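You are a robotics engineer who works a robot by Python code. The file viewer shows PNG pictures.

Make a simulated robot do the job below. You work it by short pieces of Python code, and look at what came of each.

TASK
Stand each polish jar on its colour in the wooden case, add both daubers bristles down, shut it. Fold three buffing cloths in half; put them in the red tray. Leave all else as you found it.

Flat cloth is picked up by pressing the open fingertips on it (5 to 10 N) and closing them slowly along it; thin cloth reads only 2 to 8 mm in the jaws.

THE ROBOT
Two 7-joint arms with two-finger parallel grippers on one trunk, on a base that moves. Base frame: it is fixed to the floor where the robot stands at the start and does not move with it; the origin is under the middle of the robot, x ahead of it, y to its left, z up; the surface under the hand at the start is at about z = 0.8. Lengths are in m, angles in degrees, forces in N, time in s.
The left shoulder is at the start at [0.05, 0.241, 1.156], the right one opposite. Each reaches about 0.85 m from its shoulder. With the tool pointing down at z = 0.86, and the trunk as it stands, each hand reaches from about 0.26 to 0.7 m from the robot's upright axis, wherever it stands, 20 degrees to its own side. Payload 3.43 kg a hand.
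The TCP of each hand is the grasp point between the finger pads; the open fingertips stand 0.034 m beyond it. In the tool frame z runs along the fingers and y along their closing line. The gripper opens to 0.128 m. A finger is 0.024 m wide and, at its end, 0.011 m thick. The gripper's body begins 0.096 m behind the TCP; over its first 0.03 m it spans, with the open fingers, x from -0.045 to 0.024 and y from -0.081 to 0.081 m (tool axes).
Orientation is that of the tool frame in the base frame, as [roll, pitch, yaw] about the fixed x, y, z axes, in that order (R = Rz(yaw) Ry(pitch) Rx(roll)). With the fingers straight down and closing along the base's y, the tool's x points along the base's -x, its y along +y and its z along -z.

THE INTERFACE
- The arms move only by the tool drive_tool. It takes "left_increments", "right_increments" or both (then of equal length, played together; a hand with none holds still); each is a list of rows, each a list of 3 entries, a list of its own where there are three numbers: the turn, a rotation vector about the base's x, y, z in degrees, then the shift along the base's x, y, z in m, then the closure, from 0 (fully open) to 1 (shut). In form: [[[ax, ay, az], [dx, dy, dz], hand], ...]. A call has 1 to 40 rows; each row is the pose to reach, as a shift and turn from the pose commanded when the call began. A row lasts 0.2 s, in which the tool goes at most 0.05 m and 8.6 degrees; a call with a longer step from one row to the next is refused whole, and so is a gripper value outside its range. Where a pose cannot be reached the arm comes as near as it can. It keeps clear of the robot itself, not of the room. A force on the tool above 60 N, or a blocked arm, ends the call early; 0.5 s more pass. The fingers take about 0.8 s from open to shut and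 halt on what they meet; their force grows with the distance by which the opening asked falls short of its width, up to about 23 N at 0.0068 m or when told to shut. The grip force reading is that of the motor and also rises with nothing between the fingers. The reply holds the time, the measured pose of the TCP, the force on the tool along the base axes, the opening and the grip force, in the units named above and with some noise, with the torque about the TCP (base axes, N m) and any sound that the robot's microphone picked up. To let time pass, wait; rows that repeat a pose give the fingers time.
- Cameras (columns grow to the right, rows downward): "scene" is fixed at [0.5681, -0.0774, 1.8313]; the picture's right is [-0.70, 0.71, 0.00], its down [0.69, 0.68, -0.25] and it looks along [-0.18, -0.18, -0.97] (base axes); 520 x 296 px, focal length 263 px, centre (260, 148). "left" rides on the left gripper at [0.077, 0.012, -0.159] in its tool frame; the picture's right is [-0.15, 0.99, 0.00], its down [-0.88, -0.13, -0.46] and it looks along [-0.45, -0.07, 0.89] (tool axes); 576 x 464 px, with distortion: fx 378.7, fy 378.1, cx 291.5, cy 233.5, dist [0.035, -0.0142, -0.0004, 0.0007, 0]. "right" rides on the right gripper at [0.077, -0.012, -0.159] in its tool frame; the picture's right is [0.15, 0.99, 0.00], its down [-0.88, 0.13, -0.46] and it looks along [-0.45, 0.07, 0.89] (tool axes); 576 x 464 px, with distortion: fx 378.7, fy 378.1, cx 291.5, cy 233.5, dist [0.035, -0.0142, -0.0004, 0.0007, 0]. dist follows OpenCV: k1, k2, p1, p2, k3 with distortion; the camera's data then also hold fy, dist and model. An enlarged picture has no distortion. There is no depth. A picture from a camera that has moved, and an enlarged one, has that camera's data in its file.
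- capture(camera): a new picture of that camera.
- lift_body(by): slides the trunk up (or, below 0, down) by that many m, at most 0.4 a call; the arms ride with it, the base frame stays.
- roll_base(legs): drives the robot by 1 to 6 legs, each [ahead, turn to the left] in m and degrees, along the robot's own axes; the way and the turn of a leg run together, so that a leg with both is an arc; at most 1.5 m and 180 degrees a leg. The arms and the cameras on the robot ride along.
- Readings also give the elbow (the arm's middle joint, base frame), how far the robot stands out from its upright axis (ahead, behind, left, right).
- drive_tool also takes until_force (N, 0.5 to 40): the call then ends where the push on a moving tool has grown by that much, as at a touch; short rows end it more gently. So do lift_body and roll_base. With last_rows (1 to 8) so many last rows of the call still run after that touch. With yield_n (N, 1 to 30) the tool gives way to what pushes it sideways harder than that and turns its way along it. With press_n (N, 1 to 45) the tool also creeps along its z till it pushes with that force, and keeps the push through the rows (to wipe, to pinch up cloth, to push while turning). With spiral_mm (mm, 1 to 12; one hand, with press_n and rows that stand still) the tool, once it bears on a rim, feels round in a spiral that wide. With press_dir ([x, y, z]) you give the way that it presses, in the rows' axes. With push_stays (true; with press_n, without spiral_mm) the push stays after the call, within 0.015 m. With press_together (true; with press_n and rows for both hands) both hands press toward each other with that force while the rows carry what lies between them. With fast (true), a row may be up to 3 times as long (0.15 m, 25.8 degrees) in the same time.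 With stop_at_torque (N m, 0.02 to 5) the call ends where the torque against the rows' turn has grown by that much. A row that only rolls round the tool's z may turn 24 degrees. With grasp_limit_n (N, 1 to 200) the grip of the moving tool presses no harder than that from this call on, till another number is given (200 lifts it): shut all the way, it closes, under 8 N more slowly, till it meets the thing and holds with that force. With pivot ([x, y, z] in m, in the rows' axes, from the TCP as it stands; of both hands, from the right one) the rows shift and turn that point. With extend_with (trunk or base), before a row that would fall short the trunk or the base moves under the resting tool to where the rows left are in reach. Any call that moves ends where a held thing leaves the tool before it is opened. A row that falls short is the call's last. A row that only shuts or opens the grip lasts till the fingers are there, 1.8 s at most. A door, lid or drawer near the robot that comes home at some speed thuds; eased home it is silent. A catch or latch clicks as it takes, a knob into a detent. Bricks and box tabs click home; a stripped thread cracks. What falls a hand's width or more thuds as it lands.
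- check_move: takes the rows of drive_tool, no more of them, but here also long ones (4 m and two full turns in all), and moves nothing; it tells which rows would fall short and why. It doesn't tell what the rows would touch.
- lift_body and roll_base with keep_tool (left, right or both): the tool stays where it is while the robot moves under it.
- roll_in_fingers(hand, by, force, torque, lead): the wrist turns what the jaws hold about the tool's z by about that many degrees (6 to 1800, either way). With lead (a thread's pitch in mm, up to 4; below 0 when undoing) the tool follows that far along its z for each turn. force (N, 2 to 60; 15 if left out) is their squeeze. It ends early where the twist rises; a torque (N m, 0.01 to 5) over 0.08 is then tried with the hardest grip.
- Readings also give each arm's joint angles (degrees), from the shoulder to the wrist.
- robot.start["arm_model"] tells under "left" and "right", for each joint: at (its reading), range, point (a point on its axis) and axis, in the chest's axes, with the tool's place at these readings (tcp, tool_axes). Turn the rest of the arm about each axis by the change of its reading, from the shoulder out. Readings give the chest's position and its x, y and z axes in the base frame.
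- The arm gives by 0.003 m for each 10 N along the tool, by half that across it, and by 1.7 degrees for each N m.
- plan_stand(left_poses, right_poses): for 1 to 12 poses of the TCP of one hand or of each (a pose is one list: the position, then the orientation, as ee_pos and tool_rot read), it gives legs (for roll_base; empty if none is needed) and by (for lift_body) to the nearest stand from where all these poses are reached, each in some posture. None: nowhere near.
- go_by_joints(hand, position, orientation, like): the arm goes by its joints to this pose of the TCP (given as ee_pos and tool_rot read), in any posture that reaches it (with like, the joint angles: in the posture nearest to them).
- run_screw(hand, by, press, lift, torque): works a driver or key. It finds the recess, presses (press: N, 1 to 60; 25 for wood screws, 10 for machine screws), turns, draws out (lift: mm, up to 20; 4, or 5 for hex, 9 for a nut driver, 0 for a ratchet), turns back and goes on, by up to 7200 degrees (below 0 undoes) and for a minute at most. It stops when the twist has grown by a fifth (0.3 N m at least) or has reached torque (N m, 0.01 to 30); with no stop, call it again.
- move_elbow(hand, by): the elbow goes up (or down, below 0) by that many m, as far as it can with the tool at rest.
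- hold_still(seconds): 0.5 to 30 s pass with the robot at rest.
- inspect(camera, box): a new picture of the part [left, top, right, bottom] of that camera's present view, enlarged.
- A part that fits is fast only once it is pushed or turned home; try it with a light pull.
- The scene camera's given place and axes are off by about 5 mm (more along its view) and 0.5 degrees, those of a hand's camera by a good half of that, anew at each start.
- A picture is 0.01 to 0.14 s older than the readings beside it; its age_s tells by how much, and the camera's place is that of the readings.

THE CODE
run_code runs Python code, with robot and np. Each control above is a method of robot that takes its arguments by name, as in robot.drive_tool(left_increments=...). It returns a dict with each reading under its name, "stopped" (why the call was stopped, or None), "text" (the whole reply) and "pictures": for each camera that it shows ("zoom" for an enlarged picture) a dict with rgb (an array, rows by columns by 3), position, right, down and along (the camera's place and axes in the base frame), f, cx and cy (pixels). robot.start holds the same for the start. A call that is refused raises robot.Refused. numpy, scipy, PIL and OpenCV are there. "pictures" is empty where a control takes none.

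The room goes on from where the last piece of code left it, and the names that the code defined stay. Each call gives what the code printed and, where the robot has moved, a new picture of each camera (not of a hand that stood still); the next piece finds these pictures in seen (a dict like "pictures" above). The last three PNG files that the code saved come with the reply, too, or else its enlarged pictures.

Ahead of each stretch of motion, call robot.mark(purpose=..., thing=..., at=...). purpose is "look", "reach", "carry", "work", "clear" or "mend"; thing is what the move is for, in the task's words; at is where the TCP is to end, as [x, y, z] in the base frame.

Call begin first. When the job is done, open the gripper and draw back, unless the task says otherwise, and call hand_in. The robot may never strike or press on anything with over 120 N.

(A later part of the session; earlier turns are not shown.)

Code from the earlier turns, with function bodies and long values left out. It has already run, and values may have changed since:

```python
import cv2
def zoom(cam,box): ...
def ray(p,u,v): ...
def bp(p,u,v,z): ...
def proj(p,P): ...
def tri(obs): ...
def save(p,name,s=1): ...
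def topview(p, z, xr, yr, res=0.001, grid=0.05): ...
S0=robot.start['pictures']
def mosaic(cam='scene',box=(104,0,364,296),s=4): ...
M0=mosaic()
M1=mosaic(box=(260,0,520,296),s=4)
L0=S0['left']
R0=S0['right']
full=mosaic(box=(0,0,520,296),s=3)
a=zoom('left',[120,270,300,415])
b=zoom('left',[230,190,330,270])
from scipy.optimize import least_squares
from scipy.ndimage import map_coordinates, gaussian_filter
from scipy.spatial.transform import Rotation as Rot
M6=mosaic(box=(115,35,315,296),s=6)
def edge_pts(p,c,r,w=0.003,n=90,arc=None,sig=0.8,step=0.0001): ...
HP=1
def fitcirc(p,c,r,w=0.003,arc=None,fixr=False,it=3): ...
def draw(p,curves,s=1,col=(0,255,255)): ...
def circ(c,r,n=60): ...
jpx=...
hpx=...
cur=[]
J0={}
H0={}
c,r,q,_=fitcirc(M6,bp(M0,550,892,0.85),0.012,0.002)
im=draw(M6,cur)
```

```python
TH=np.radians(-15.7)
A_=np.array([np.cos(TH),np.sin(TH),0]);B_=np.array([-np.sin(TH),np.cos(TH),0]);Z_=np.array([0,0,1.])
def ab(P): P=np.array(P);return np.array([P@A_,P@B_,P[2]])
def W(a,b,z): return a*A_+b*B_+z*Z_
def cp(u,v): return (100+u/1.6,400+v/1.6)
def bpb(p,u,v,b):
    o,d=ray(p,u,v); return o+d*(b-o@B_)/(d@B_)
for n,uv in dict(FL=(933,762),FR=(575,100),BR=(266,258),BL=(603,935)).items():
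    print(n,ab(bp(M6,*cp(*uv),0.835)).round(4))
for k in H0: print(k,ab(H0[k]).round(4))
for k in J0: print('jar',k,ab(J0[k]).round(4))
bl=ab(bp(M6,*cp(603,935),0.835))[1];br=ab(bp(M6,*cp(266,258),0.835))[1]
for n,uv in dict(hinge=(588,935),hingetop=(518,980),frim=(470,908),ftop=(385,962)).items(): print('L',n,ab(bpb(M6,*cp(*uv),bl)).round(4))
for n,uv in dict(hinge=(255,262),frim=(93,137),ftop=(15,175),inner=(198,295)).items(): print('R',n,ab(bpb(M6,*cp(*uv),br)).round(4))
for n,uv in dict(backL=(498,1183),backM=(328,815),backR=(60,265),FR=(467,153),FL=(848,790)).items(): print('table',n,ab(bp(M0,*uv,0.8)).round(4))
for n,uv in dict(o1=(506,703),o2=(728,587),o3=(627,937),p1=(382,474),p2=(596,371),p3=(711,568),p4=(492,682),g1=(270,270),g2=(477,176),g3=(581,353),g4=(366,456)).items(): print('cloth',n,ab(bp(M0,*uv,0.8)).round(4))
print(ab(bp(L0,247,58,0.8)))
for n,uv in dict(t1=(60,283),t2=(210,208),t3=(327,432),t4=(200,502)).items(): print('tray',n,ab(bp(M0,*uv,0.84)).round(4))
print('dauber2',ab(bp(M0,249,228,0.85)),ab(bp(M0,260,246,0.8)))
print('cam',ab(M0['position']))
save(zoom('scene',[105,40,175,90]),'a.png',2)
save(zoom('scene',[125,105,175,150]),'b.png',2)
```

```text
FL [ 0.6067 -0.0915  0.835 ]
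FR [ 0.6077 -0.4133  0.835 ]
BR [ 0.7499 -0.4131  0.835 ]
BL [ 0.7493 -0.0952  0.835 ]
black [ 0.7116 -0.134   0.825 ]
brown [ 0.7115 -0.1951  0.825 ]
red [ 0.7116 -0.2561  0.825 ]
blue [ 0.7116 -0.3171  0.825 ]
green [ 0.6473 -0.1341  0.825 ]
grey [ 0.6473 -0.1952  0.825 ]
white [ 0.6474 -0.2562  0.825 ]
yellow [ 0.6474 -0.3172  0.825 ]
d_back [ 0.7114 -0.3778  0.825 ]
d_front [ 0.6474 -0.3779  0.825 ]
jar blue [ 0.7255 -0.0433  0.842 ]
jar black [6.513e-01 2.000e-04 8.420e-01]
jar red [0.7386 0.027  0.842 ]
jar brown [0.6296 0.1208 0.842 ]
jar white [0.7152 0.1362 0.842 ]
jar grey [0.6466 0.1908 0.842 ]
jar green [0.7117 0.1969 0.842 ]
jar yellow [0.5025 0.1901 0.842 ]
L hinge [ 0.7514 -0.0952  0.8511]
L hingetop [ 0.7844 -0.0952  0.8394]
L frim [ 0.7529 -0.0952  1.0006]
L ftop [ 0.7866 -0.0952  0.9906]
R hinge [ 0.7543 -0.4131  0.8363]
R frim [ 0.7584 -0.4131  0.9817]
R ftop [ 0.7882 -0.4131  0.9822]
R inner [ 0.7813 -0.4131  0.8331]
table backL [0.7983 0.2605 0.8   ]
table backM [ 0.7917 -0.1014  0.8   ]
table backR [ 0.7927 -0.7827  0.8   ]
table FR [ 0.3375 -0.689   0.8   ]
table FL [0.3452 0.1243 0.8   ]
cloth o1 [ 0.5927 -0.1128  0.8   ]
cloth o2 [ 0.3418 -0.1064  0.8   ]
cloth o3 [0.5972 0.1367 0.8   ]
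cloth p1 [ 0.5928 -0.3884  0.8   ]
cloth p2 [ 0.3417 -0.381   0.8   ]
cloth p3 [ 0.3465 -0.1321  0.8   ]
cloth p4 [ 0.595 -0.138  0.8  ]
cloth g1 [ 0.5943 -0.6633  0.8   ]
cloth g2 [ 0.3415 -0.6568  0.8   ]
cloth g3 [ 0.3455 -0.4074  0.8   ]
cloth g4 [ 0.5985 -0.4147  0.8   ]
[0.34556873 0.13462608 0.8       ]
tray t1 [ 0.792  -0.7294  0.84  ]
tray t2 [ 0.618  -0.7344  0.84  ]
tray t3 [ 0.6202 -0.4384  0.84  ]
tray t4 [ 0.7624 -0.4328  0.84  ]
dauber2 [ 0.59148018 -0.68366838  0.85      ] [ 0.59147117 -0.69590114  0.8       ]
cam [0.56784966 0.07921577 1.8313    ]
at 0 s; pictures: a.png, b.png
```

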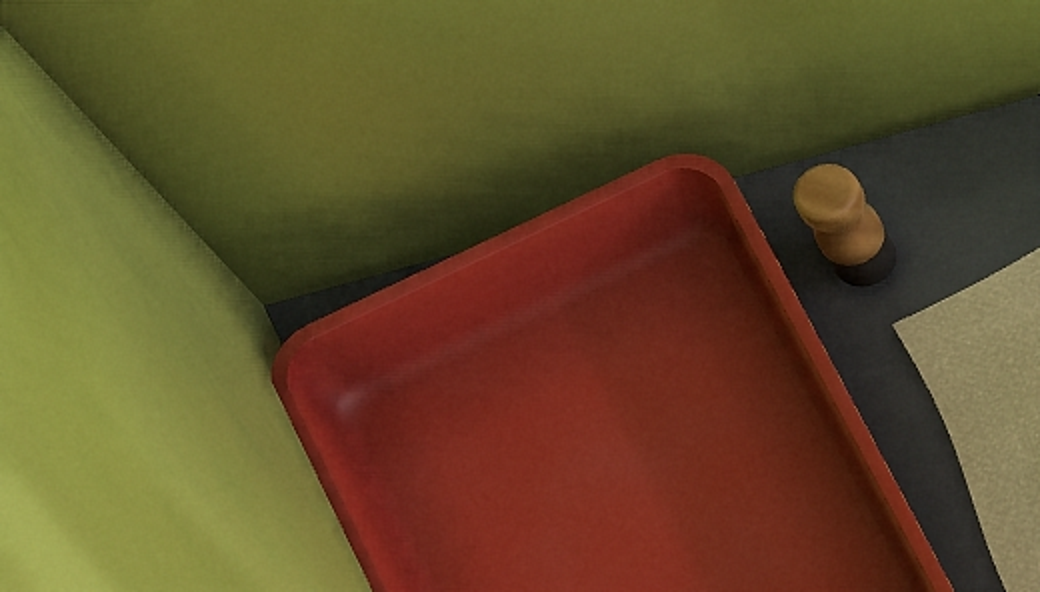

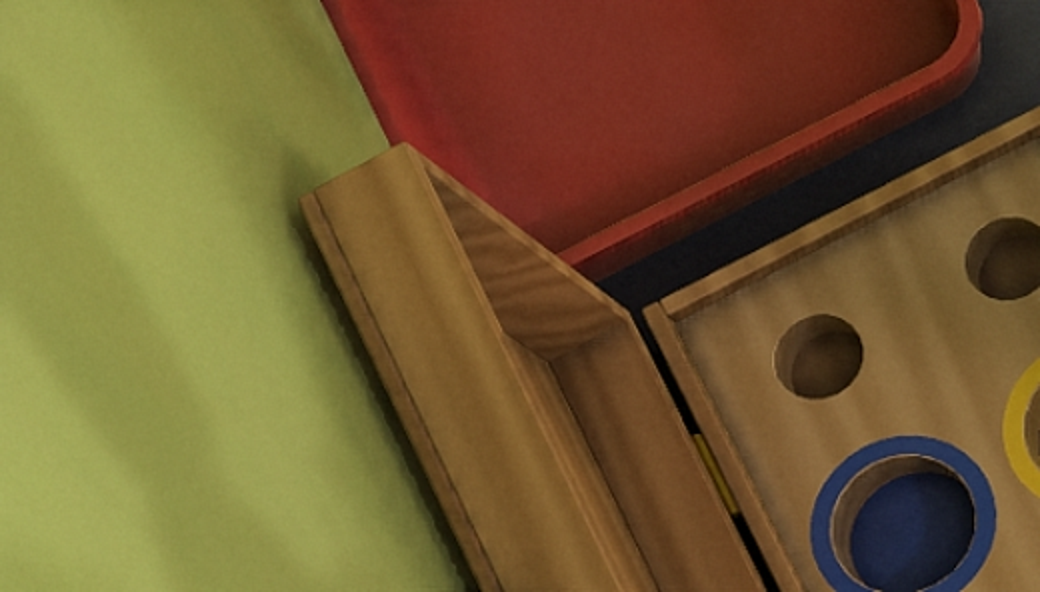

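```python
AM=robot.start['arm_model']
def fk(hand,q):
    m=AM[hand];Rm=np.eye(3);t=np.zeros(3);pts=[]
    for i in range(7):
        p=np.array(m['point'][i]);ax=np.array(m['axis'][i]);ax=ax/np.linalg.norm(ax)
        pts.append(Rm@p+t)
        Ri=Rot.from_rotvec(ax*np.radians(q[i]-m['at'][i])).as_matrix()
        t=Rm@(p-Ri@p)+t;Rm=Rm@Ri
    return Rm@np.array(m['tcp'])+t,Rm@np.array(m['tool_axes']).T,np.array(pts)
def Rdown(yaw=0,tilt=0,side=0):
    # yaw: heading (base frame, deg) of the tool's -x; tilt>0: fingers point ahead; side>0: fingers point to the left
    R0_=np.diag([-1.,1,-1])
    return (Rot.from_euler('z',yaw,degrees=True)*Rot.from_euler('y',-tilt,degrees=True)*Rot.from_euler('x',side,degrees=True)).as_matrix()@R0_
def rpy(Rm): return Rot.from_matrix(Rm).as_euler('xyz',degrees=True)
def Rof(e): return Rot.from_euler('xyz',e,degrees=True).as_matrix()
for h in AM:
    print(h,fk(h,[0]*7)[2].round(3),fk(h,[0]*7)[0].round(3))
p0=np.array(robot.start['right_ee_pos']);R0r=Rof(robot.start['right_tool_rot'])
def row(p0,R0_,p,Rm,g): return [list(map(float,Rot.from_matrix(Rm@R0_.T).as_rotvec(degrees=True))),list(map(float,np.array(p)-p0)),float(g)]
r=robot.check_move(right_increments=[row(p0,R0r,W(0.70,-0.3,0.87),Rdown(-15.7,20),0.5),row(p0,R0r,W(0.70,0.197,0.87),Rdown(-15.7,20),0.5)])
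print(r)
r=robot.plan_stand(right_poses=[list(W(0.70,-0.38,0.86))+list(rpy(Rdown(-15.7,20))),list(W(0.70,0.197,0.86))+list(rpy(Rdown(-15.7,20)))])
print(r)
r=robot.plan_stand(left_poses=[list(W(0.70,-0.38,0.86))+list(rpy(Rdown(-15.7,20))),list(W(0.70,0.197,0.86))+list(rpy(Rdown(-15.7,20)))])
print(r)
```

```text
left [[ 0.05   0.177  0.   ]
 [ 0.05   0.241  0.   ]
 [ 0.05   0.241 -0.093]
 [ 0.07   0.241 -0.31 ]
 [ 0.05   0.241 -0.406]
 [ 0.05   0.241 -0.61 ]
 [ 0.05   0.241 -0.665]] [ 0.05   0.241 -0.846]
right [[ 0.05  -0.177  0.   ]
 [ 0.05  -0.241  0.   ]
 [ 0.05  -0.241 -0.093]
 [ 0.07  -0.241 -0.31 ]
 [ 0.05  -0.241 -0.406]
 [ 0.05  -0.241 -0.61 ]
 [ 0.05  -0.241 -0.665]] [ 0.05  -0.241 -0.846]
{'stopped': None, 'text': 'right hand would fall short: row 2 (row 2: joint 1, 2 at its end (1 is at the shoulder); short by 0.369 m and 0.0 degrees; no clear posture reaches the last pose from here; it does with the base 0.1 m ahead and 0.0 to the left; it does with the tool turned by [13.0, -26.0, 7.0] degrees about the base axes; with extend_with the robot looks for a place from which the rows are in reach)', 'right hand would fall short': 'row 2 (row 2: joint 1, 2 at its end (1 is at the shoulder); short by 0.369 m and 0.0 degrees; no clear posture reaches the last pose from here; it does with the base 0.1 m ahead and 0.0 to the left; it does with the tool turned by [13.0, -26.0, 7.0] degrees about the base axes; with extend_with the robot looks for a place from which the rows are in reach)', 'pictures': {}}
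{'stopped': None, 'text': 'legs: [[0.0, 26.6], [0.1677, 0.0], [0.0, -26.6]]\nby: 0.0', 'legs': [[0.0, 26.6], [0.1677, 0.0], [0.0, -26.6]], 'by': 0.0, 'pictures': {}}
{'stopped': None, 'text': 'legs: [[0.0, -76.0], [0.3092, 0.0], [0.0, 46.0]]\nby: 0.0', 'legs': [[0.0, -76.0], [0.3092, 0.0], [0.0, 46.0]], 'by': 0.0, 'pictures': {}}
at 0 s; pictures: scene
```

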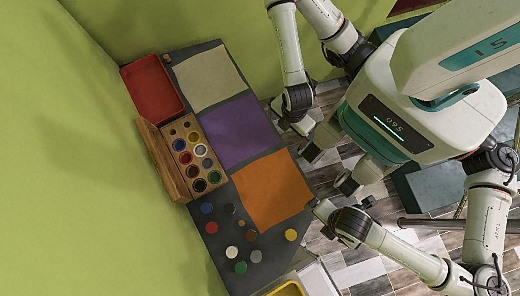

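```python
def axes0(hand):
    m=AM[hand];Rm=np.eye(3);out=[]
    for i in range(7):
        ax=np.array(m['axis'][i]);ax=ax/np.linalg.norm(ax);out.append(Rm@ax)
        Rm=Rm@Rot.from_rotvec(ax*np.radians(-m['at'][i])).as_matrix()
    return np.array(out),Rm@np.array(m['tool_axes']).T
for h in AM: print(h,axes0(h)[0].round(2),axes0(h)[1].round(3))
```

```text
left [[ 0. -1.  0.]
 [ 1.  0.  0.]
 [-0. -0.  1.]
 [ 0. -1. -0.]
 [ 0. -0.  1.]
 [ 0. -1. -0.]
 [ 0. -0.  1.]] [[-1. -0. -0.]
 [-0.  1.  0.]
 [ 0.  0. -1.]]
right [[ 0. -1.  0.]
 [-1.  0. -0.]
 [ 0.  0. -1.]
 [-0. -1.  0.]
 [ 0. -0. -1.]
 [-0. -1.  0.]
 [ 0. -0. -1.]] [[-1.  0.  0.]
 [ 0.  1. -0.]
 [-0. -0. -1.]]
at 0 s; pictures: none, as the robot has not moved
```

```python
import warnings;warnings.filterwarnings('ignore')
LIM=np.array(AM['left']['range'])
e_=np.array([0.02,0,-0.31]);f_=np.array([-0.02,0,-0.30]);R00=np.diag([-1.,1,-1])
def wrap(a,c=0): return (a-c+180)%360-180+c
def ik_all(hand,p,Rm,n=72):
    # p,Rm in chest frame -> q (m,7), elbow (m,3), margin (m), swivel
    s=1 if hand=='left' else -1
    S=np.array([0.05,0.2412*s,0]);w=p-0.236*Rm[:,2]-S;d=np.linalg.norm(w)
    le,lf=np.linalg.norm(e_),np.linalg.norm(f_)
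    c=(d*d-le*le-lf*lf)/(2*le*lf)
    if abs(c)>1: return None
    q4=np.arccos(c)+np.arctan2(0.02,0.31)+np.arctan2(0.02,0.30)
    R4=Rot.from_euler('y',-q4); w0=e_+R4.apply(f_)
    Ra=Rot.align_vectors([w],[w0])[0]
    ps=np.linspace(0,2*np.pi,n,endpoint=False)
    Ru=Rot.from_rotvec(np.outer(ps,w/d))*Ra
    E=Ru.apply(e_)+S
    a=Ru.as_euler('YXZ',degrees=True)
    b=((Ru*R4).inv()*Rot.from_matrix(Rm@R00.T)).as_euler('ZYZ',degrees=True)
    out=[]
    for sa in (a,np.stack([a[:,0]+180,180-a[:,1],a[:,2]+180],-1)):
        for sb in (b,np.stack([b[:,0]+180,-b[:,1],b[:,2]+180],-1)):
            q=np.stack([wrap(-sa[:,0],52),wrap(s*sa[:,1],62),wrap(s*sa[:,2]),np.full(n,np.degrees(q4)),wrap(s*sb[:,0]),wrap(-sb[:,1]),wrap(s*sb[:,2])],-1)
            out.append(q)
    q=np.concatenate(out);E=np.tile(E,(4,1))
    mg=np.minimum(q-LIM[:,0],LIM[:,1]-q).min(1)
    return q,E,mg,d
def chest(stand):
    # stand: a,b,heading rel. to table (deg), z
    return W(stand[0],stand[1],stand[3] if len(stand)>3 else 1.156),Rot.from_euler('z',stand[2]+np.degrees(TH),degrees=True).as_matrix()
def wall_d(P):
    q=np.atleast_2d(P);a=q@A_;b=q@B_
    return (b+0.6195+0.206*a)/np.hypot(1,0.206)
def Rt(yaw=0,tilt=0,side=0): return Rdown(yaw+np.degrees(TH),tilt,side)
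def feas(hand,stand,p,Rm,verbose=False,mm=3):
    c,Rc=chest(stand);r=ik_all(hand,Rc.T@(p-c),Rc.T@Rm)
    if r is None: return None
    q,E,mg,d=r;Ew=E@Rc.T+c;ok=(mg>mm)&(q[:,5]>0)
    return q[ok],Ew[ok],wall_d(Ew[ok]) if ok.any() else np.array([]),d,mg[ok]
st0=(0,0,15.7)
for h in ('left','right'):
    q,E,wd,d,mg=feas(h,st0,np.array(robot.start[h+'_ee_pos']),Rof(robot.start[h+'_tool_rot']))
    for i in range(0,len(q),1): print(h,q[i].round(0),E[i].round(2),wd[i].round(2))
```

```text
left [  85.   20.  -68.   97.  -92.  111. -104.] [0.35 0.33 1.14] 1.06
left [  89.   22.  -73.   97.  -89.  107. -104.] [0.35 0.34 1.16] 1.07
left [  93.   23.  -77.   97.  -86.  103. -104.] [0.34 0.34 1.17] 1.07
left [  97.   23.  -82.   97.  -83.   99. -105.] [0.34 0.35 1.19] 1.07
left [ 101.   24.  -87.   97.  -79.   96. -105.] [0.34 0.35 1.21] 1.07
left [ 105.   24.  -92.   97.  -76.   92. -106.] [0.33 0.35 1.23] 1.07
left [ 109.   23.  -97.   97.  -73.   88. -107.] [0.33 0.35 1.25] 1.06
left [ 113.   23. -102.   97.  -70.   85. -108.] [0.32 0.34 1.27] 1.06
left [ 117.   22. -107.   97.  -66.   81. -110.] [0.32 0.34 1.28] 1.05
left [ 120.   21. -112.   97.  -63.   78. -112.] [0.31 0.33 1.3 ] 1.04
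left [ 124.   19. -116.   97.  -59.   74. -113.] [0.3  0.33 1.32] 1.03
left [ 127.   17. -121.   97.  -55.   71. -116.] [0.3  0.32 1.33] 1.02
left [ 131.   15. -125.   97.  -51.   68. -118.] [0.29 0.31 1.34] 1.01
left [ 134.   13. -129.   97.  -47.   65. -121.] [0.28 0.3  1.36] 1.0
left [ 136.   11. -133.   97.  -42.   62. -124.] [0.27 0.28 1.37] 0.98
left [ 139.    8. -137.   97.  -37.   60. -127.] [0.26 0.27 1.38] 0.97
left [ 141.    5. -141.   97.  -32.   58. -131.] [0.26 0.26 1.39] 0.95
right [ 155.   46. -141.  134.  -56.   68. -118.] [ 0.16 -0.46  1.35] 0.27
right [ 151.   49. -135.  134.  -59.   72. -115.] [ 0.17 -0.47  1.33] 0.27
right [ 145.   52. -129.  134.  -62.   76. -113.] [ 0.17 -0.48  1.31] 0.26
right [ 139.   55. -122.  134.  -64.   80. -111.] [ 0.18 -0.49  1.29] 0.26
right [ 132.   57. -114.  134.  -66.   84. -109.] [ 0.19 -0.49  1.27] 0.26
right [ 124.   59. -105.  134.  -68.   89. -107.] [ 0.2  -0.5   1.25] 0.26
right [ 115.   59.  -95.  134.  -69.   93. -105.] [ 0.21 -0.5   1.23] 0.26
right [ 106.   60.  -85.  134.  -71.   97. -104.] [ 0.22 -0.5   1.21] 0.26
right [  97.   59.  -76.  134.  -73.  102. -102.] [ 0.23 -0.5   1.18] 0.27
right [  89.   57.  -67.  134.  -74.  106. -101.] [ 0.23 -0.49  1.16] 0.28
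right [ 82.  55. -59. 134. -75. 111. -99.] [ 0.24 -0.49  1.14] 0.29
right [ -18.  141.   30.  134.  -50.   60. -124.] [ 0.14 -0.43  1.39] 0.29
right [ -21.  138.   35.  134.  -53.   64. -121.] [ 0.15 -0.44  1.37] 0.28
right [ -25.  134.   39.  134.  -56.   68. -118.] [ 0.16 -0.46  1.35] 0.27
right [ -29.  131.   45.  134.  -59.   72. -115.] [ 0.17 -0.47  1.33] 0.27
right [ -35.  128.   51.  134.  -62.   76. -113.] [ 0.17 -0.48  1.31] 0.26
right [ -41.  125.   58.  134.  -64.   80. -111.] [ 0.18 -0.49  1.29] 0.26
right [ -48.  123.   66.  134.  -66.   84. -109.] [ 0.19 -0.49  1.27] 0.26
right [ -56.  121.   75.  134.  -68.   89. -107.] [ 0.2  -0.5   1.25] 0.26
at 0 s; pictures: none, as the robot has not moved
```

```python
def sym(p,uv1,uv2):
    zs=np.linspace(0,1.5,1501);m=[(bp(p,*uv1,z)[1]+bp(p,*uv2,z)[1])/2 for z in zs]
    return zs,np.array(m)
for n,(u1,u2) in dict(waist=((351,517),(493,638)),displ_lo=((404,436),(610,609)),displ_hi=((444,391),(674,580))).items():
    for z in (0.6,0.7,0.8,0.9,1.0,1.1,1.2,1.3):
        a=bp(M1,*u1,z);b=bp(M1,*u2,z);print(n,z,a.round(3),b.round(3),((a+b)/2)[1].round(4))
print('cart post',tri([(M0,862,1035),(L0,404,151)]),tri([(M0,808,995),(L0,364,110)]))
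for z in (0.8,0.9,1.0): print(z,ab(bp(M0,762,1077,z)).round(3),ab(bp(M0,750,1122,z)).round(3))
save(topview(M1,0.8,(-0.3,0.5),(-0.45,0.45),0.001),'a.png')
save(zoom('right',[250,0,576,262]),'b.png',1.5)
save(zoom('scene',[230,225,360,296]),'c.png',2)
```

```text
waist 0.6 [-0.031 -0.063  0.6  ] [-0.033  0.155  0.6  ] 0.046
waist 0.7 [ 0.018 -0.064  0.7  ] [0.016 0.136 0.7  ] 0.036
waist 0.8 [ 0.067 -0.066  0.8  ] [0.065 0.117 0.8  ] 0.0259
waist 0.9 [ 0.115 -0.067  0.9  ] [0.113 0.099 0.9  ] 0.0159
waist 1.0 [ 0.164 -0.068  1.   ] [0.162 0.08  1.   ] 0.0059
waist 1.1 [ 0.213 -0.069  1.1  ] [0.211 0.061 1.1  ] -0.0041
waist 1.2 [ 0.261 -0.07   1.2  ] [0.26  0.042 1.2  ] -0.0141
waist 1.3 [ 0.31  -0.071  1.3  ] [0.309 0.023 1.3  ] -0.0242
displ_lo 0.6 [-0.16  -0.085  0.6  ] [-0.16   0.233  0.6  ] 0.0739
displ_lo 0.7 [-0.101 -0.084  0.7  ] [-0.101  0.208  0.7  ] 0.0616
displ_lo 0.8 [-0.041 -0.084  0.8  ] [-0.042  0.183  0.8  ] 0.0494
displ_lo 0.9 [ 0.018 -0.083  0.9  ] [0.017 0.157 0.9  ] 0.0371
displ_lo 1.0 [ 0.077 -0.083  1.   ] [0.076 0.132 1.   ] 0.0248
displ_lo 1.1 [ 0.136 -0.082  1.1  ] [0.135 0.107 1.1  ] 0.0125
displ_lo 1.2 [ 0.195 -0.081  1.2  ] [0.195 0.082 1.2  ] 0.0002
displ_lo 1.3 [ 0.254 -0.081  1.3  ] [0.254 0.056 1.3  ] -0.0121
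displ_hi 0.6 [-0.243 -0.088  0.6  ] [-0.244  0.266  0.6  ] 0.0891
displ_hi 0.7 [-0.177 -0.087  0.7  ] [-0.178  0.238  0.7  ] 0.0756
displ_hi 0.8 [-0.111 -0.086  0.8  ] [-0.112  0.21   0.8  ] 0.062
displ_hi 0.9 [-0.046 -0.085  0.9  ] [-0.046  0.182  0.9  ] 0.0485
displ_hi 1.0 [ 0.02  -0.085  1.   ] [0.02  0.155 1.   ] 0.035
displ_hi 1.1 [ 0.086 -0.084  1.1  ] [0.086 0.127 1.1  ] 0.0215
displ_hi 1.2 [ 0.152 -0.083  1.2  ] [0.152 0.099 1.2  ] 0.008
displ_hi 1.3 [ 0.218 -0.082  1.3  ] [0.218 0.071 1.3  ] -0.0056
cart post (array([0.51529289, 0.21232055, 0.66088501]), [0.00452034432386336, 0.004520344323863393]) (array([0.51369825, 0.21117128, 0.34008421]), [0.0025772148190353057, 0.002577214819035344])
0.8 [0.551 0.302 0.8  ] [0.579 0.328 0.8  ]
0.9 [0.552 0.28  0.9  ] [0.578 0.304 0.9  ]
1.0 [0.554 0.258 1.   ] [0.577 0.28  1.   ]
at 0 s; pictures: a.png, b.png, c.png
```

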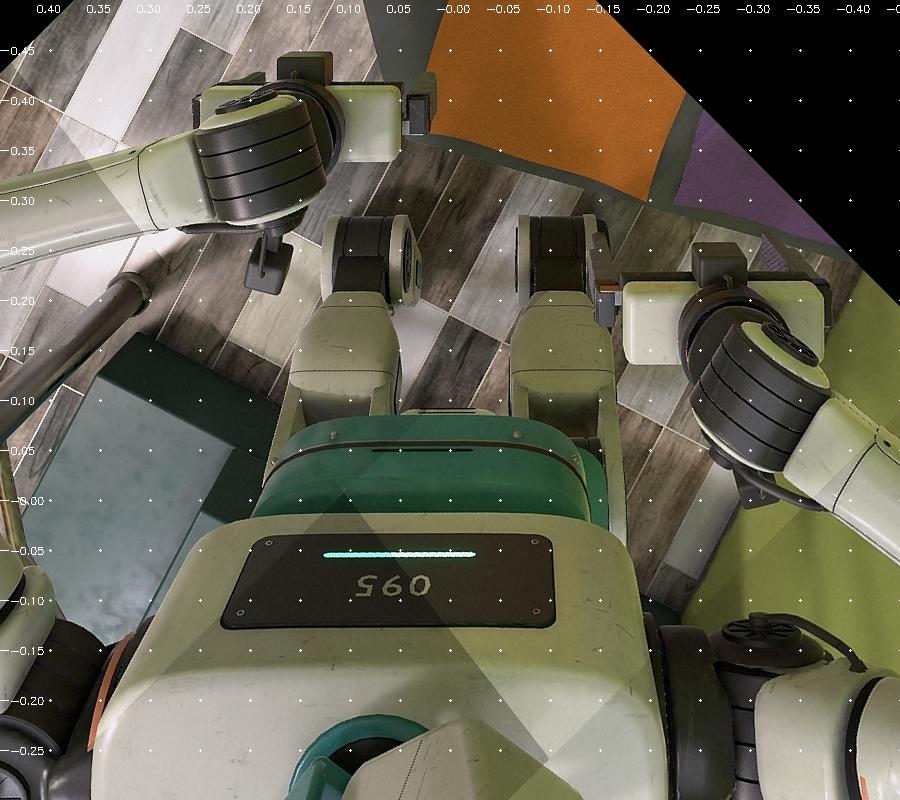

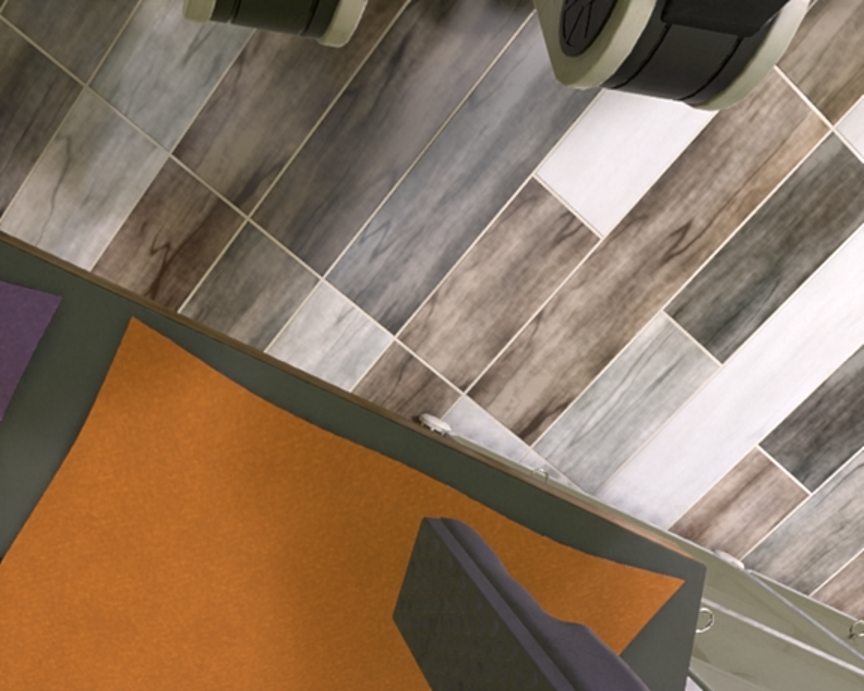

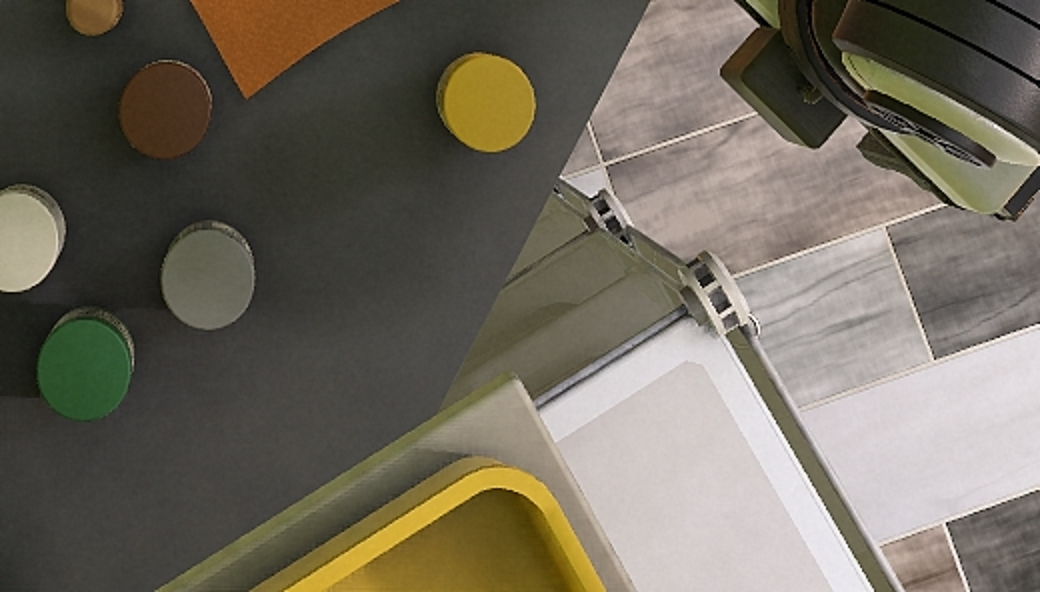

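```python
def Rc_(fwd=0,side=0,yaw=90):
    # closing line along a when yaw=+-90 (yaw=-90: camera to the left); fwd: fingers point to +a; side: fingers point to the right (-b)
    return Rot.from_rotvec(-B_*np.radians(fwd)).as_matrix()@Rot.from_rotvec(-A_*np.radians(side)).as_matrix()@Rt(yaw)
def best(hand,stand,P,Rs,mm=5):
    out=None
    for Rm in Rs:
        r=feas(hand,stand,P,Rm,mm=mm)
        if r is None or len(r[0])==0 or r[3]>0.595: continue
        ok=r[0][:,1]<95
        if not ok.any(): continue
        v=(r[2][ok].max(),r[2][ok].min(),r[3],int(ok.sum()))
        if out is None or v[1]>out[1]: out=v
    return out
tasks=[('right','beige',W(0.47,-0.615,0.835),[Rc_(0,s,-90) for s in (0,10,20)]),
('left','beige',W(0.47,-0.455,0.835),[Rc_(0,s,y) for s in (0,10,20) for y in (-90,)]),
('right','trayhi',W(0.72,-0.665,0.96),[Rc_(f,s,-90) for f in (35,) for s in (10,20)]),
('left','trayhi',W(0.72,-0.505,0.96),[Rc_(f,s,-90) for f in (35,) for s in (10,20)]),
('right','traylo',W(0.645,-0.665,0.845),[Rc_(f,s,-90) for f in (22,) for s in (10,20)]),
('left','traylo',W(0.645,-0.505,0.845),[Rc_(f,s,-90) for f in (22,) for s in (10,20)]),
('right','orange',W(0.47,-0.07,0.835),[Rc_(0,s,-90) for s in (0,-10,10)]),
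('left','orange',W(0.47,0.092,0.835),[Rc_(0,s,-90) for s in (0,-10,10)]),
('left','purple',W(0.47,-0.18,0.835),[Rc_(0,s,-90) for s in (0,10)]),
('right','purple',W(0.47,-0.34,0.835),[Rc_(0,s,-90) for s in (0,10)]),
]
import time;t0=time.time()
res=[]
for h in (-10,-20,-30,-40):
  for a0 in (0.08,0.13):
    for b0 in (-0.1,-0.15,-0.2,-0.25):
      for z in (1.156,):
        st=(a0,b0,h,z);o=[best(hd,st,P,Rs) for hd,n,P,Rs in tasks]
        sh=wall_d(chest(st)[0]+chest(st)[1]@np.array([0.05,-0.241,0]))[0]
        print(st,'sh%.2f'%sh,' '.join('%s%s:%s'%(hd[0],n[:6],'---' if v is None else ('%.2f/%.2f'%(v[0],v[1]) if hd=='right' else '%.2f'%v[2])) for (hd,n,P,Rs),v in zip(tasks,o)))
print(time.time()-t0)
```

```text
(0.08, -0.1, -10, 1.156) sh0.29 rbeige:0.38/0.02 lbeige:--- rtrayhi:0.34/0.10 ltrayhi:--- rtraylo:0.35/0.08 ltraylo:--- rorange:0.40/0.37 lorange:0.32 lpurple:--- rpurple:0.21/0.13
(0.08, -0.15, -10, 1.156) sh0.24 rbeige:0.32/-0.01 lbeige:--- rtrayhi:0.32/0.05 ltrayhi:--- rtraylo:0.32/0.03 ltraylo:--- rorange:0.36/0.33 lorange:0.31 lpurple:--- rpurple:0.21/0.12
(0.08, -0.2, -10, 1.156) sh0.19 rbeige:-0.00/-0.05 lbeige:0.51 rtrayhi:0.28/0.01 ltrayhi:--- rtraylo:0.27/-0.00 ltraylo:--- rorange:0.31/0.29 lorange:0.31 lpurple:0.35 rpurple:0.22/0.11
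(0.08, -0.25, -10, 1.156) sh0.14 rbeige:-0.02/-0.07 lbeige:0.47 rtrayhi:0.23/-0.02 ltrayhi:0.58 rtraylo:0.23/-0.04 ltraylo:0.57 rorange:--- lorange:0.33 lpurple:0.33 rpurple:0.22/0.11
(0.13, -0.1, -10, 1.156) sh0.30 rbeige:0.38/0.01 lbeige:--- rtrayhi:0.38/0.06 ltrayhi:--- rtraylo:0.38/0.05 ltraylo:--- rorange:0.41/0.37 lorange:0.27 lpurple:0.41 rpurple:0.20/0.12
(0.13, -0.15, -10, 1.156) sh0.25 rbeige:-0.01/-0.03 lbeige:--- rtrayhi:0.33/0.02 ltrayhi:--- rtraylo:0.33/0.01 ltraylo:--- rorange:0.37/0.33 lorange:0.27 lpurple:0.34 rpurple:0.21/0.11
(0.13, -0.2, -10, 1.156) sh0.20 rbeige:-0.02/-0.06 lbeige:0.48 rtrayhi:0.28/-0.02 ltrayhi:--- rtraylo:0.28/-0.03 ltraylo:--- rorange:0.32/0.29 lorange:0.27 lpurple:0.31 rpurple:0.22/0.11
(0.13, -0.25, -10, 1.156) sh0.15 rbeige:-0.04/-0.09 lbeige:0.47 rtrayhi:0.23/-0.05 ltrayhi:0.55 rtraylo:0.23/-0.06 ltraylo:0.54 rorange:--- lorange:0.29 lpurple:0.31 rpurple:0.25/0.11
(0.08, -0.1, -20, 1.156) sh0.28 rbeige:0.32/0.04 lbeige:--- rtrayhi:--- ltrayhi:--- rtraylo:0.26/0.12 ltraylo:--- rorange:0.35/0.34 lorange:0.28 lpurple:0.37 rpurple:0.23/0.14
(0.08, -0.15, -20, 1.156) sh0.23 rbeige:0.28/0.00 lbeige:0.52 rtrayhi:0.26/0.10 ltrayhi:--- rtraylo:0.27/0.07 ltraylo:--- rorange:0.30/0.30 lorange:0.28 lpurple:0.34 rpurple:0.24/0.13
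(0.08, -0.2, -20, 1.156) sh0.18 rbeige:0.02/-0.03 lbeige:0.47 rtrayhi:0.22/0.05 ltrayhi:0.58 rtraylo:0.23/0.03 ltraylo:0.57 rorange:--- lorange:0.29 lpurple:--- rpurple:0.23/0.12
(0.08, -0.25, -20, 1.156) sh0.13 rbeige:0.02/-0.06 lbeige:0.43 rtrayhi:0.18/0.02 ltrayhi:0.54 rtraylo:0.18/-0.01 ltraylo:0.53 rorange:--- lorange:0.33 lpurple:0.29 rpurple:0.19/0.12
(0.13, -0.1, -20, 1.156) sh0.29 rbeige:0.34/0.02 lbeige:--- rtrayhi:0.33/0.09 ltrayhi:--- rtraylo:0.33/0.08 ltraylo:--- rorange:0.36/0.33 lorange:--- lpurple:0.34 rpurple:0.23/0.13
(0.13, -0.15, -20, 1.156) sh0.24 rbeige:0.02/-0.01 lbeige:0.49 rtrayhi:0.28/0.05 ltrayhi:0.59 rtraylo:0.29/0.03 ltraylo:0.58 rorange:0.32/0.29 lorange:--- lpurple:0.30 rpurple:0.24/0.12
(0.13, -0.2, -20, 1.156) sh0.19 rbeige:-0.00/-0.05 lbeige:0.48 rtrayhi:0.23/0.01 ltrayhi:0.55 rtraylo:0.24/-0.01 ltraylo:0.54 rorange:--- lorange:0.26 lpurple:0.27 rpurple:0.25/0.11
(0.13, -0.25, -20, 1.156) sh0.14 rbeige:-0.00/-0.07 lbeige:0.47 rtrayhi:0.19/-0.02 ltrayhi:0.51 rtraylo:0.19/-0.04 ltraylo:0.53 rorange:--- lorange:0.29 lpurple:0.27 rpurple:0.21/0.11
(0.08, -0.1, -30, 1.156) sh0.28 rbeige:0.29/0.07 lbeige:0.52 rtrayhi:--- ltrayhi:--- rtraylo:--- ltraylo:--- rorange:--- lorange:--- lpurple:0.33 rpurple:0.25/0.16
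(0.08, -0.15, -30, 1.156) sh0.23 rbeige:0.24/0.03 lbeige:0.48 rtrayhi:--- ltrayhi:0.58 rtraylo:--- ltraylo:0.57 rorange:--- lorange:0.26 lpurple:0.30 rpurple:0.24/0.15
(0.08, -0.2, -30, 1.156) sh0.18 rbeige:0.06/-0.00 lbeige:0.44 rtrayhi:--- ltrayhi:0.54 rtraylo:0.18/0.08 ltraylo:0.53 rorange:--- lorange:0.28 lpurple:0.27 rpurple:0.19/0.14
(0.08, -0.25, -30, 1.156) sh0.13 rbeige:0.04/-0.03 lbeige:0.39 rtrayhi:--- ltrayhi:0.50 rtraylo:0.08/0.04 ltraylo:0.49 rorange:--- lorange:0.31 lpurple:0.25 rpurple:0.15/0.13
(0.13, -0.1, -30, 1.156) sh0.29 rbeige:0.31/0.04 lbeige:0.54 rtrayhi:--- ltrayhi:0.59 rtraylo:0.27/0.12 ltraylo:0.58 rorange:0.32/0.30 lorange:--- lpurple:0.30 rpurple:0.25/0.14
(0.13, -0.15, -30, 1.156) sh0.24 rbeige:0.06/0.01 lbeige:0.49 rtrayhi:0.23/0.10 ltrayhi:0.55 rtraylo:0.24/0.07 ltraylo:0.54 rorange:--- lorange:--- lpurple:0.26 rpurple:0.26/0.13
(0.13, -0.2, -30, 1.156) sh0.19 rbeige:0.04/-0.03 lbeige:0.41 rtrayhi:0.10/0.05 ltrayhi:0.51 rtraylo:0.21/0.03 ltraylo:0.50 rorange:--- lorange:--- lpurple:0.26 rpurple:0.20/0.12
(0.13, -0.25, -30, 1.156) sh0.14 rbeige:0.02/-0.05 lbeige:0.37 rtrayhi:0.07/0.02 ltrayhi:0.47 rtraylo:0.04/-0.01 ltraylo:0.46 rorange:--- lorange:0.28 lpurple:--- rpurple:0.15/0.12
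(0.08, -0.1, -40, 1.156) sh0.29 rbeige:0.23/0.12 lbeige:0.48 rtrayhi:--- ltrayhi:0.57 rtraylo:--- ltraylo:0.57 rorange:--- lorange:--- lpurple:0.29 rpurple:0.25/0.19
(0.08, -0.15, -40, 1.156) sh0.24 rbeige:0.12/0.07 lbeige:0.44 rtrayhi:--- ltrayhi:0.53 rtraylo:--- ltraylo:0.53 rorange:--- lorange:0.25 lpurple:0.26 rpurple:0.20/0.17
(0.08, -0.2, -40, 1.156) sh0.19 rbeige:0.09/0.03 lbeige:0.39 rtrayhi:--- ltrayhi:0.49 rtraylo:--- ltraylo:0.49 rorange:--- lorange:0.28 lpurple:0.25 rpurple:0.18/0.13
(0.08, -0.25, -40, 1.156) sh0.14 rbeige:0.07/0.00 lbeige:0.35 rtrayhi:--- ltrayhi:0.46 rtraylo:--- ltraylo:0.45 rorange:--- lorange:0.32 lpurple:--- rpurple:---
(0.13, -0.1, -40, 1.156) sh0.30 rbeige:0.28/0.08 lbeige:0.46 rtrayhi:--- ltrayhi:0.55 rtraylo:--- ltraylo:0.54 rorange:--- lorange:--- lpurple:0.26 rpurple:0.26/0.16
(0.13, -0.15, -40, 1.156) sh0.25 rbeige:0.24/0.04 lbeige:0.42 rtrayhi:--- ltrayhi:0.51 rtraylo:--- ltraylo:0.50 rorange:--- lorange:--- lpurple:--- rpurple:0.21/0.15
(0.13, -0.2, -40, 1.156) sh0.20 rbeige:0.07/0.00 lbeige:0.37 rtrayhi:--- ltrayhi:0.46 rtraylo:0.11/0.08 ltraylo:0.46 rorange:--- lorange:--- lpurple:--- rpurple:0.16/0.14
(0.13, -0.25, -40, 1.156) sh0.15 rbeige:0.05/-0.03 lbeige:0.33 rtrayhi:0.11/0.08 ltrayhi:0.42 rtraylo:0.08/0.04 ltraylo:0.42 rorange:--- lorange:0.29 lpurple:--- rpurple:0.13/0.10
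3.040470838546753
at 0 s; pictures: none, as the robot has not moved
```

```python
print('knee',tri([(M1,345,792),(R0,250+690/1.5*326/576,106/1.5*326/576)]))
qR=np.array(robot.start['right_joint angles'])
c0=np.array([0,0,1.156])
def sweep(hand,q0,q1,c=c0,Rc=np.eye(3)):
    for s in np.linspace(0,1,11):
        p,Rm,pts=fk(hand,q0+(q1-q0)*s);p=Rc@p+c;pts=pts@Rc.T+c
        print('%.1f'%s,'tcp',ab(p).round(2),'wr',ab(pts[5]).round(2),'el',ab(pts[3]).round(2),'wall',wall_d(np.array([p,pts[5],pts[3]])).round(2),'dir',ab(Rc@Rm[:,2]).round(2))
for P,Rm in [(W(0.53,-0.53,0.97),Rt(-50,25)),(W(0.585,-0.672,0.87),Rt(-65,35))]:
    q,E,wd,d,mg=feas('right',st0,P,Rm)
    print(d)
    for i in range(0,len(q),2): print(q[i].round(0),ab(E[i]).round(2),wd[i].round(2))
q,E,wd,d,mg=feas('right',st0,W(0.53,-0.53,0.97),Rt(-50,25))
i=np.argmin(np.abs(q[:,2]+115)+1000*(q[:,1]>90));print(q[i]);sweep('right',qR,q[i])
```

```text
knee (array([0.1694291 , 0.18723736, 0.36267475]), [0.004669453464263874, 0.004669453464263869])
0.424516390532638
[ 52.  16.  53. 100. 141. 110. 166.] [ 0.37 -0.25  0.98] 0.44
[ 58.  12.  58. 100. 133. 105. 160.] [ 0.39 -0.22  1.01] 0.47
[ 65.   8.  64. 100. 125.  99. 155.] [ 0.4  -0.2   1.03] 0.49
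[ 72.   5.  69. 100. 119.  92. 151.] [ 0.41 -0.18  1.07] 0.51
[ 79.   3.  75. 100. 112.  85. 148.] [ 0.42 -0.17  1.1 ] 0.53
[ 86.   1.  82. 100. 106.  78. 145.] [ 0.42 -0.16  1.14] 0.53
[ 94.   1.  88. 100. 101.  71. 143.] [ 0.42 -0.16  1.18] 0.54
[101.   1.  95. 100.  95.  63. 142.] [ 0.41 -0.16  1.22] 0.53
[109.   2. 101. 100.  89.  55. 142.] [ 0.4  -0.17  1.25] 0.52
[116.   4. 108. 100.  82.  47. 143.] [ 0.39 -0.18  1.29] 0.51
[123.   6. 114. 100.  74.  40. 145.] [ 0.38 -0.2   1.32] 0.49
[130.  10. 119. 100.  63.  33. 150.] [ 0.36 -0.22  1.34] 0.46
[136.  14. 124. 100.  49.  26. 159.] [ 0.34 -0.25  1.36] 0.43
[ 149.   23.  134.  100.    3.   19. -165.] [ 0.3  -0.31  1.39] 0.37
[ 155.   29.  138.  100.  -25.   21. -142.] [ 0.28 -0.34  1.39] 0.33
[ 160.   34.  142.  100.  -46.   25. -126.] [ 0.26 -0.37  1.39] 0.3
[ -48.   80.   59.  100. -117.   91. -116.] [ 0.18 -0.52  1.13] 0.13
[ -21.   75.   39.  100. -124.   98. -119.] [ 0.19 -0.51  1.09] 0.14
[  -6.   69.   32.  100. -131.  104. -124.] [ 0.2  -0.5   1.05] 0.16
[   3.   63.   30.  100. -139.  109. -130.] [ 0.21 -0.48  1.02] 0.18
[ -17.  143.  -37.  100.  -54.   28. -120.] [ 0.25 -0.39  1.38] 0.28
[ -11.  137.  -34.  100.  -67.   35. -113.] [ 0.23 -0.42  1.37] 0.25
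[  -5.  130.  -32.  100.  -76.   42. -109.] [ 0.21 -0.44  1.35] 0.22
[   1.  124.  -30.  100.  -84.   50. -107.] [ 0.2  -0.47  1.32] 0.19
[   8.  117.  -30.  100.  -91.   58. -107.] [ 0.19 -0.49  1.29] 0.17
[  18.  111.  -32.  100.  -97.   65. -108.] [ 0.18 -0.51  1.26] 0.15
[  32.  105.  -39.  100. -102.   73. -109.] [ 0.17 -0.52  1.22] 0.14
[  59.  100.  -59.  100. -108.   80. -111.] [ 0.17 -0.52  1.18] 0.13
[ 109.   98. -101.  100. -114.   88. -114.] [ 0.18 -0.52  1.14] 0.13
[ 148.  102. -133.  100. -121.   95. -117.] [ 0.18 -0.52  1.11] 0.14
0.538178132379764
[  38.   34.   48.   64.  158.   79. -161.] [ 0.32 -0.35  0.97] 0.33
[  43.   31.   54.   64.  150.   77. -166.] [ 0.34 -0.33  0.97] 0.35
[ 112.   36.  136.   64.   26.   18. -163.] [ 0.39 -0.34  1.23] 0.35
[ 116.   40.  141.   64.    1.   17. -146.] [ 0.37 -0.36  1.24] 0.33
[  82.   85. -100.   64. -118.   59. -106.] [ 0.24 -0.5   1.15] 0.17
[  36.   83.  -45.   64. -125.   64. -109.] [ 0.24 -0.5   1.12] 0.16
[  18.   78.  -20.   64. -132.   68. -113.] [ 0.23 -0.5   1.1 ] 0.17
[  13.   73.   -6.   64. -139.   72. -117.] [ 0.23 -0.49  1.07] 0.17
[  13.   68.    3.   64. -146.   75. -121.] [ 0.23 -0.48  1.05] 0.18
[  14.   63.   10.   64. -153.   78. -126.] [ 0.24 -0.47  1.03] 0.19
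[  17.   58.   16.   64. -160.   80. -131.] [ 0.25 -0.46  1.01] 0.21
[ -60.  136.  -33.   64.  -24.   18. -128.] [ 0.36 -0.38  1.25] 0.3
[ -56.  131.  -27.   64.  -45.   21. -115.] [ 0.34 -0.4   1.25] 0.28
[ -52.  126.  -21.   64.  -61.   25. -107.] [ 0.33 -0.42  1.25] 0.26
[ -50.  121.  -15.   64.  -73.   30. -102.] [ 0.31 -0.44  1.24] 0.24
[ -47.  116.   -9.   64.  -83.   36. -100.] [ 0.3  -0.46  1.23] 0.22
[ -46.  111.   -1.   64.  -92.   41. -100.] [ 0.28 -0.47  1.22] 0.2
[ -47.  106.    8.   64. -100.   46. -101.] [ 0.27 -0.48  1.2 ] 0.19
[ -53.  101.   23.   64. -107.   52. -102.] [ 0.26 -0.49  1.18] 0.18
[   6.9407126    59.50085634   29.74194317   99.55659056 -143.65194618
  111.78260928 -133.3159745 ]
0.0 tcp [ 0.35 -0.12  1.01] wr [ 0.35 -0.12  1.25] el [ 0.26 -0.38  1.37] wall [0.56 0.56 0.28] dir [ 0.  0. -1.]
0.1 tcp [ 0.41 -0.14  1.04] wr [ 0.37 -0.15  1.27] el [ 0.25 -0.42  1.35] wall [0.55 0.53 0.25] dir [ 0.15  0.03 -0.99]
0.2 tcp [ 0.45 -0.18  1.07] wr [ 0.39 -0.19  1.29] el [ 0.24 -0.45  1.32] wall [0.53 0.5  0.22] dir [ 0.29  0.04 -0.96]
0.3 tcp [ 0.5  -0.22  1.09] wr [ 0.4  -0.22  1.3 ] el [ 0.23 -0.47  1.29] wall [0.49 0.47 0.19] dir [ 0.41  0.03 -0.91]
0.4 tcp [ 0.53 -0.27  1.11] wr [ 0.41 -0.26  1.31] el [ 0.22 -0.49  1.25] wall [0.45 0.43 0.17] dir [ 0.5  -0.02 -0.86]
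0.5 tcp [ 0.55 -0.32  1.11] wr [ 0.42 -0.3   1.31] el [ 0.22 -0.51  1.21] wall [0.4  0.39 0.16] dir [ 0.56 -0.08 -0.83]
0.6 tcp [ 0.56 -0.38  1.11] wr [ 0.43 -0.34  1.3 ] el [ 0.21 -0.51  1.17] wall [0.35 0.36 0.15] dir [ 0.57 -0.15 -0.8 ]
0.7 tcp [ 0.57 -0.43  1.09] wr [ 0.44 -0.38  1.28] el [ 0.21 -0.51  1.13] wall [0.3  0.32 0.15] dir [ 0.55 -0.23 -0.81]
0.8 tcp [ 0.56 -0.48  1.06] wr [ 0.45 -0.41  1.25] el [ 0.21 -0.5   1.09] wall [0.25 0.29 0.16] dir [ 0.49 -0.28 -0.83]
0.9 tcp [ 0.55 -0.51  1.02] wr [ 0.45 -0.44  1.22] el [ 0.22 -0.49  1.05] wall [0.22 0.27 0.17] dir [ 0.39 -0.32 -0.86]
1.0 tcp [ 0.53 -0.53  0.97] wr [ 0.47 -0.45  1.18] el [ 0.22 -0.47  1.01] wall [0.19 0.26 0.19] dir [ 0.27 -0.32 -0.91]
at 0 s; pictures: none, as the robot has not moved
```

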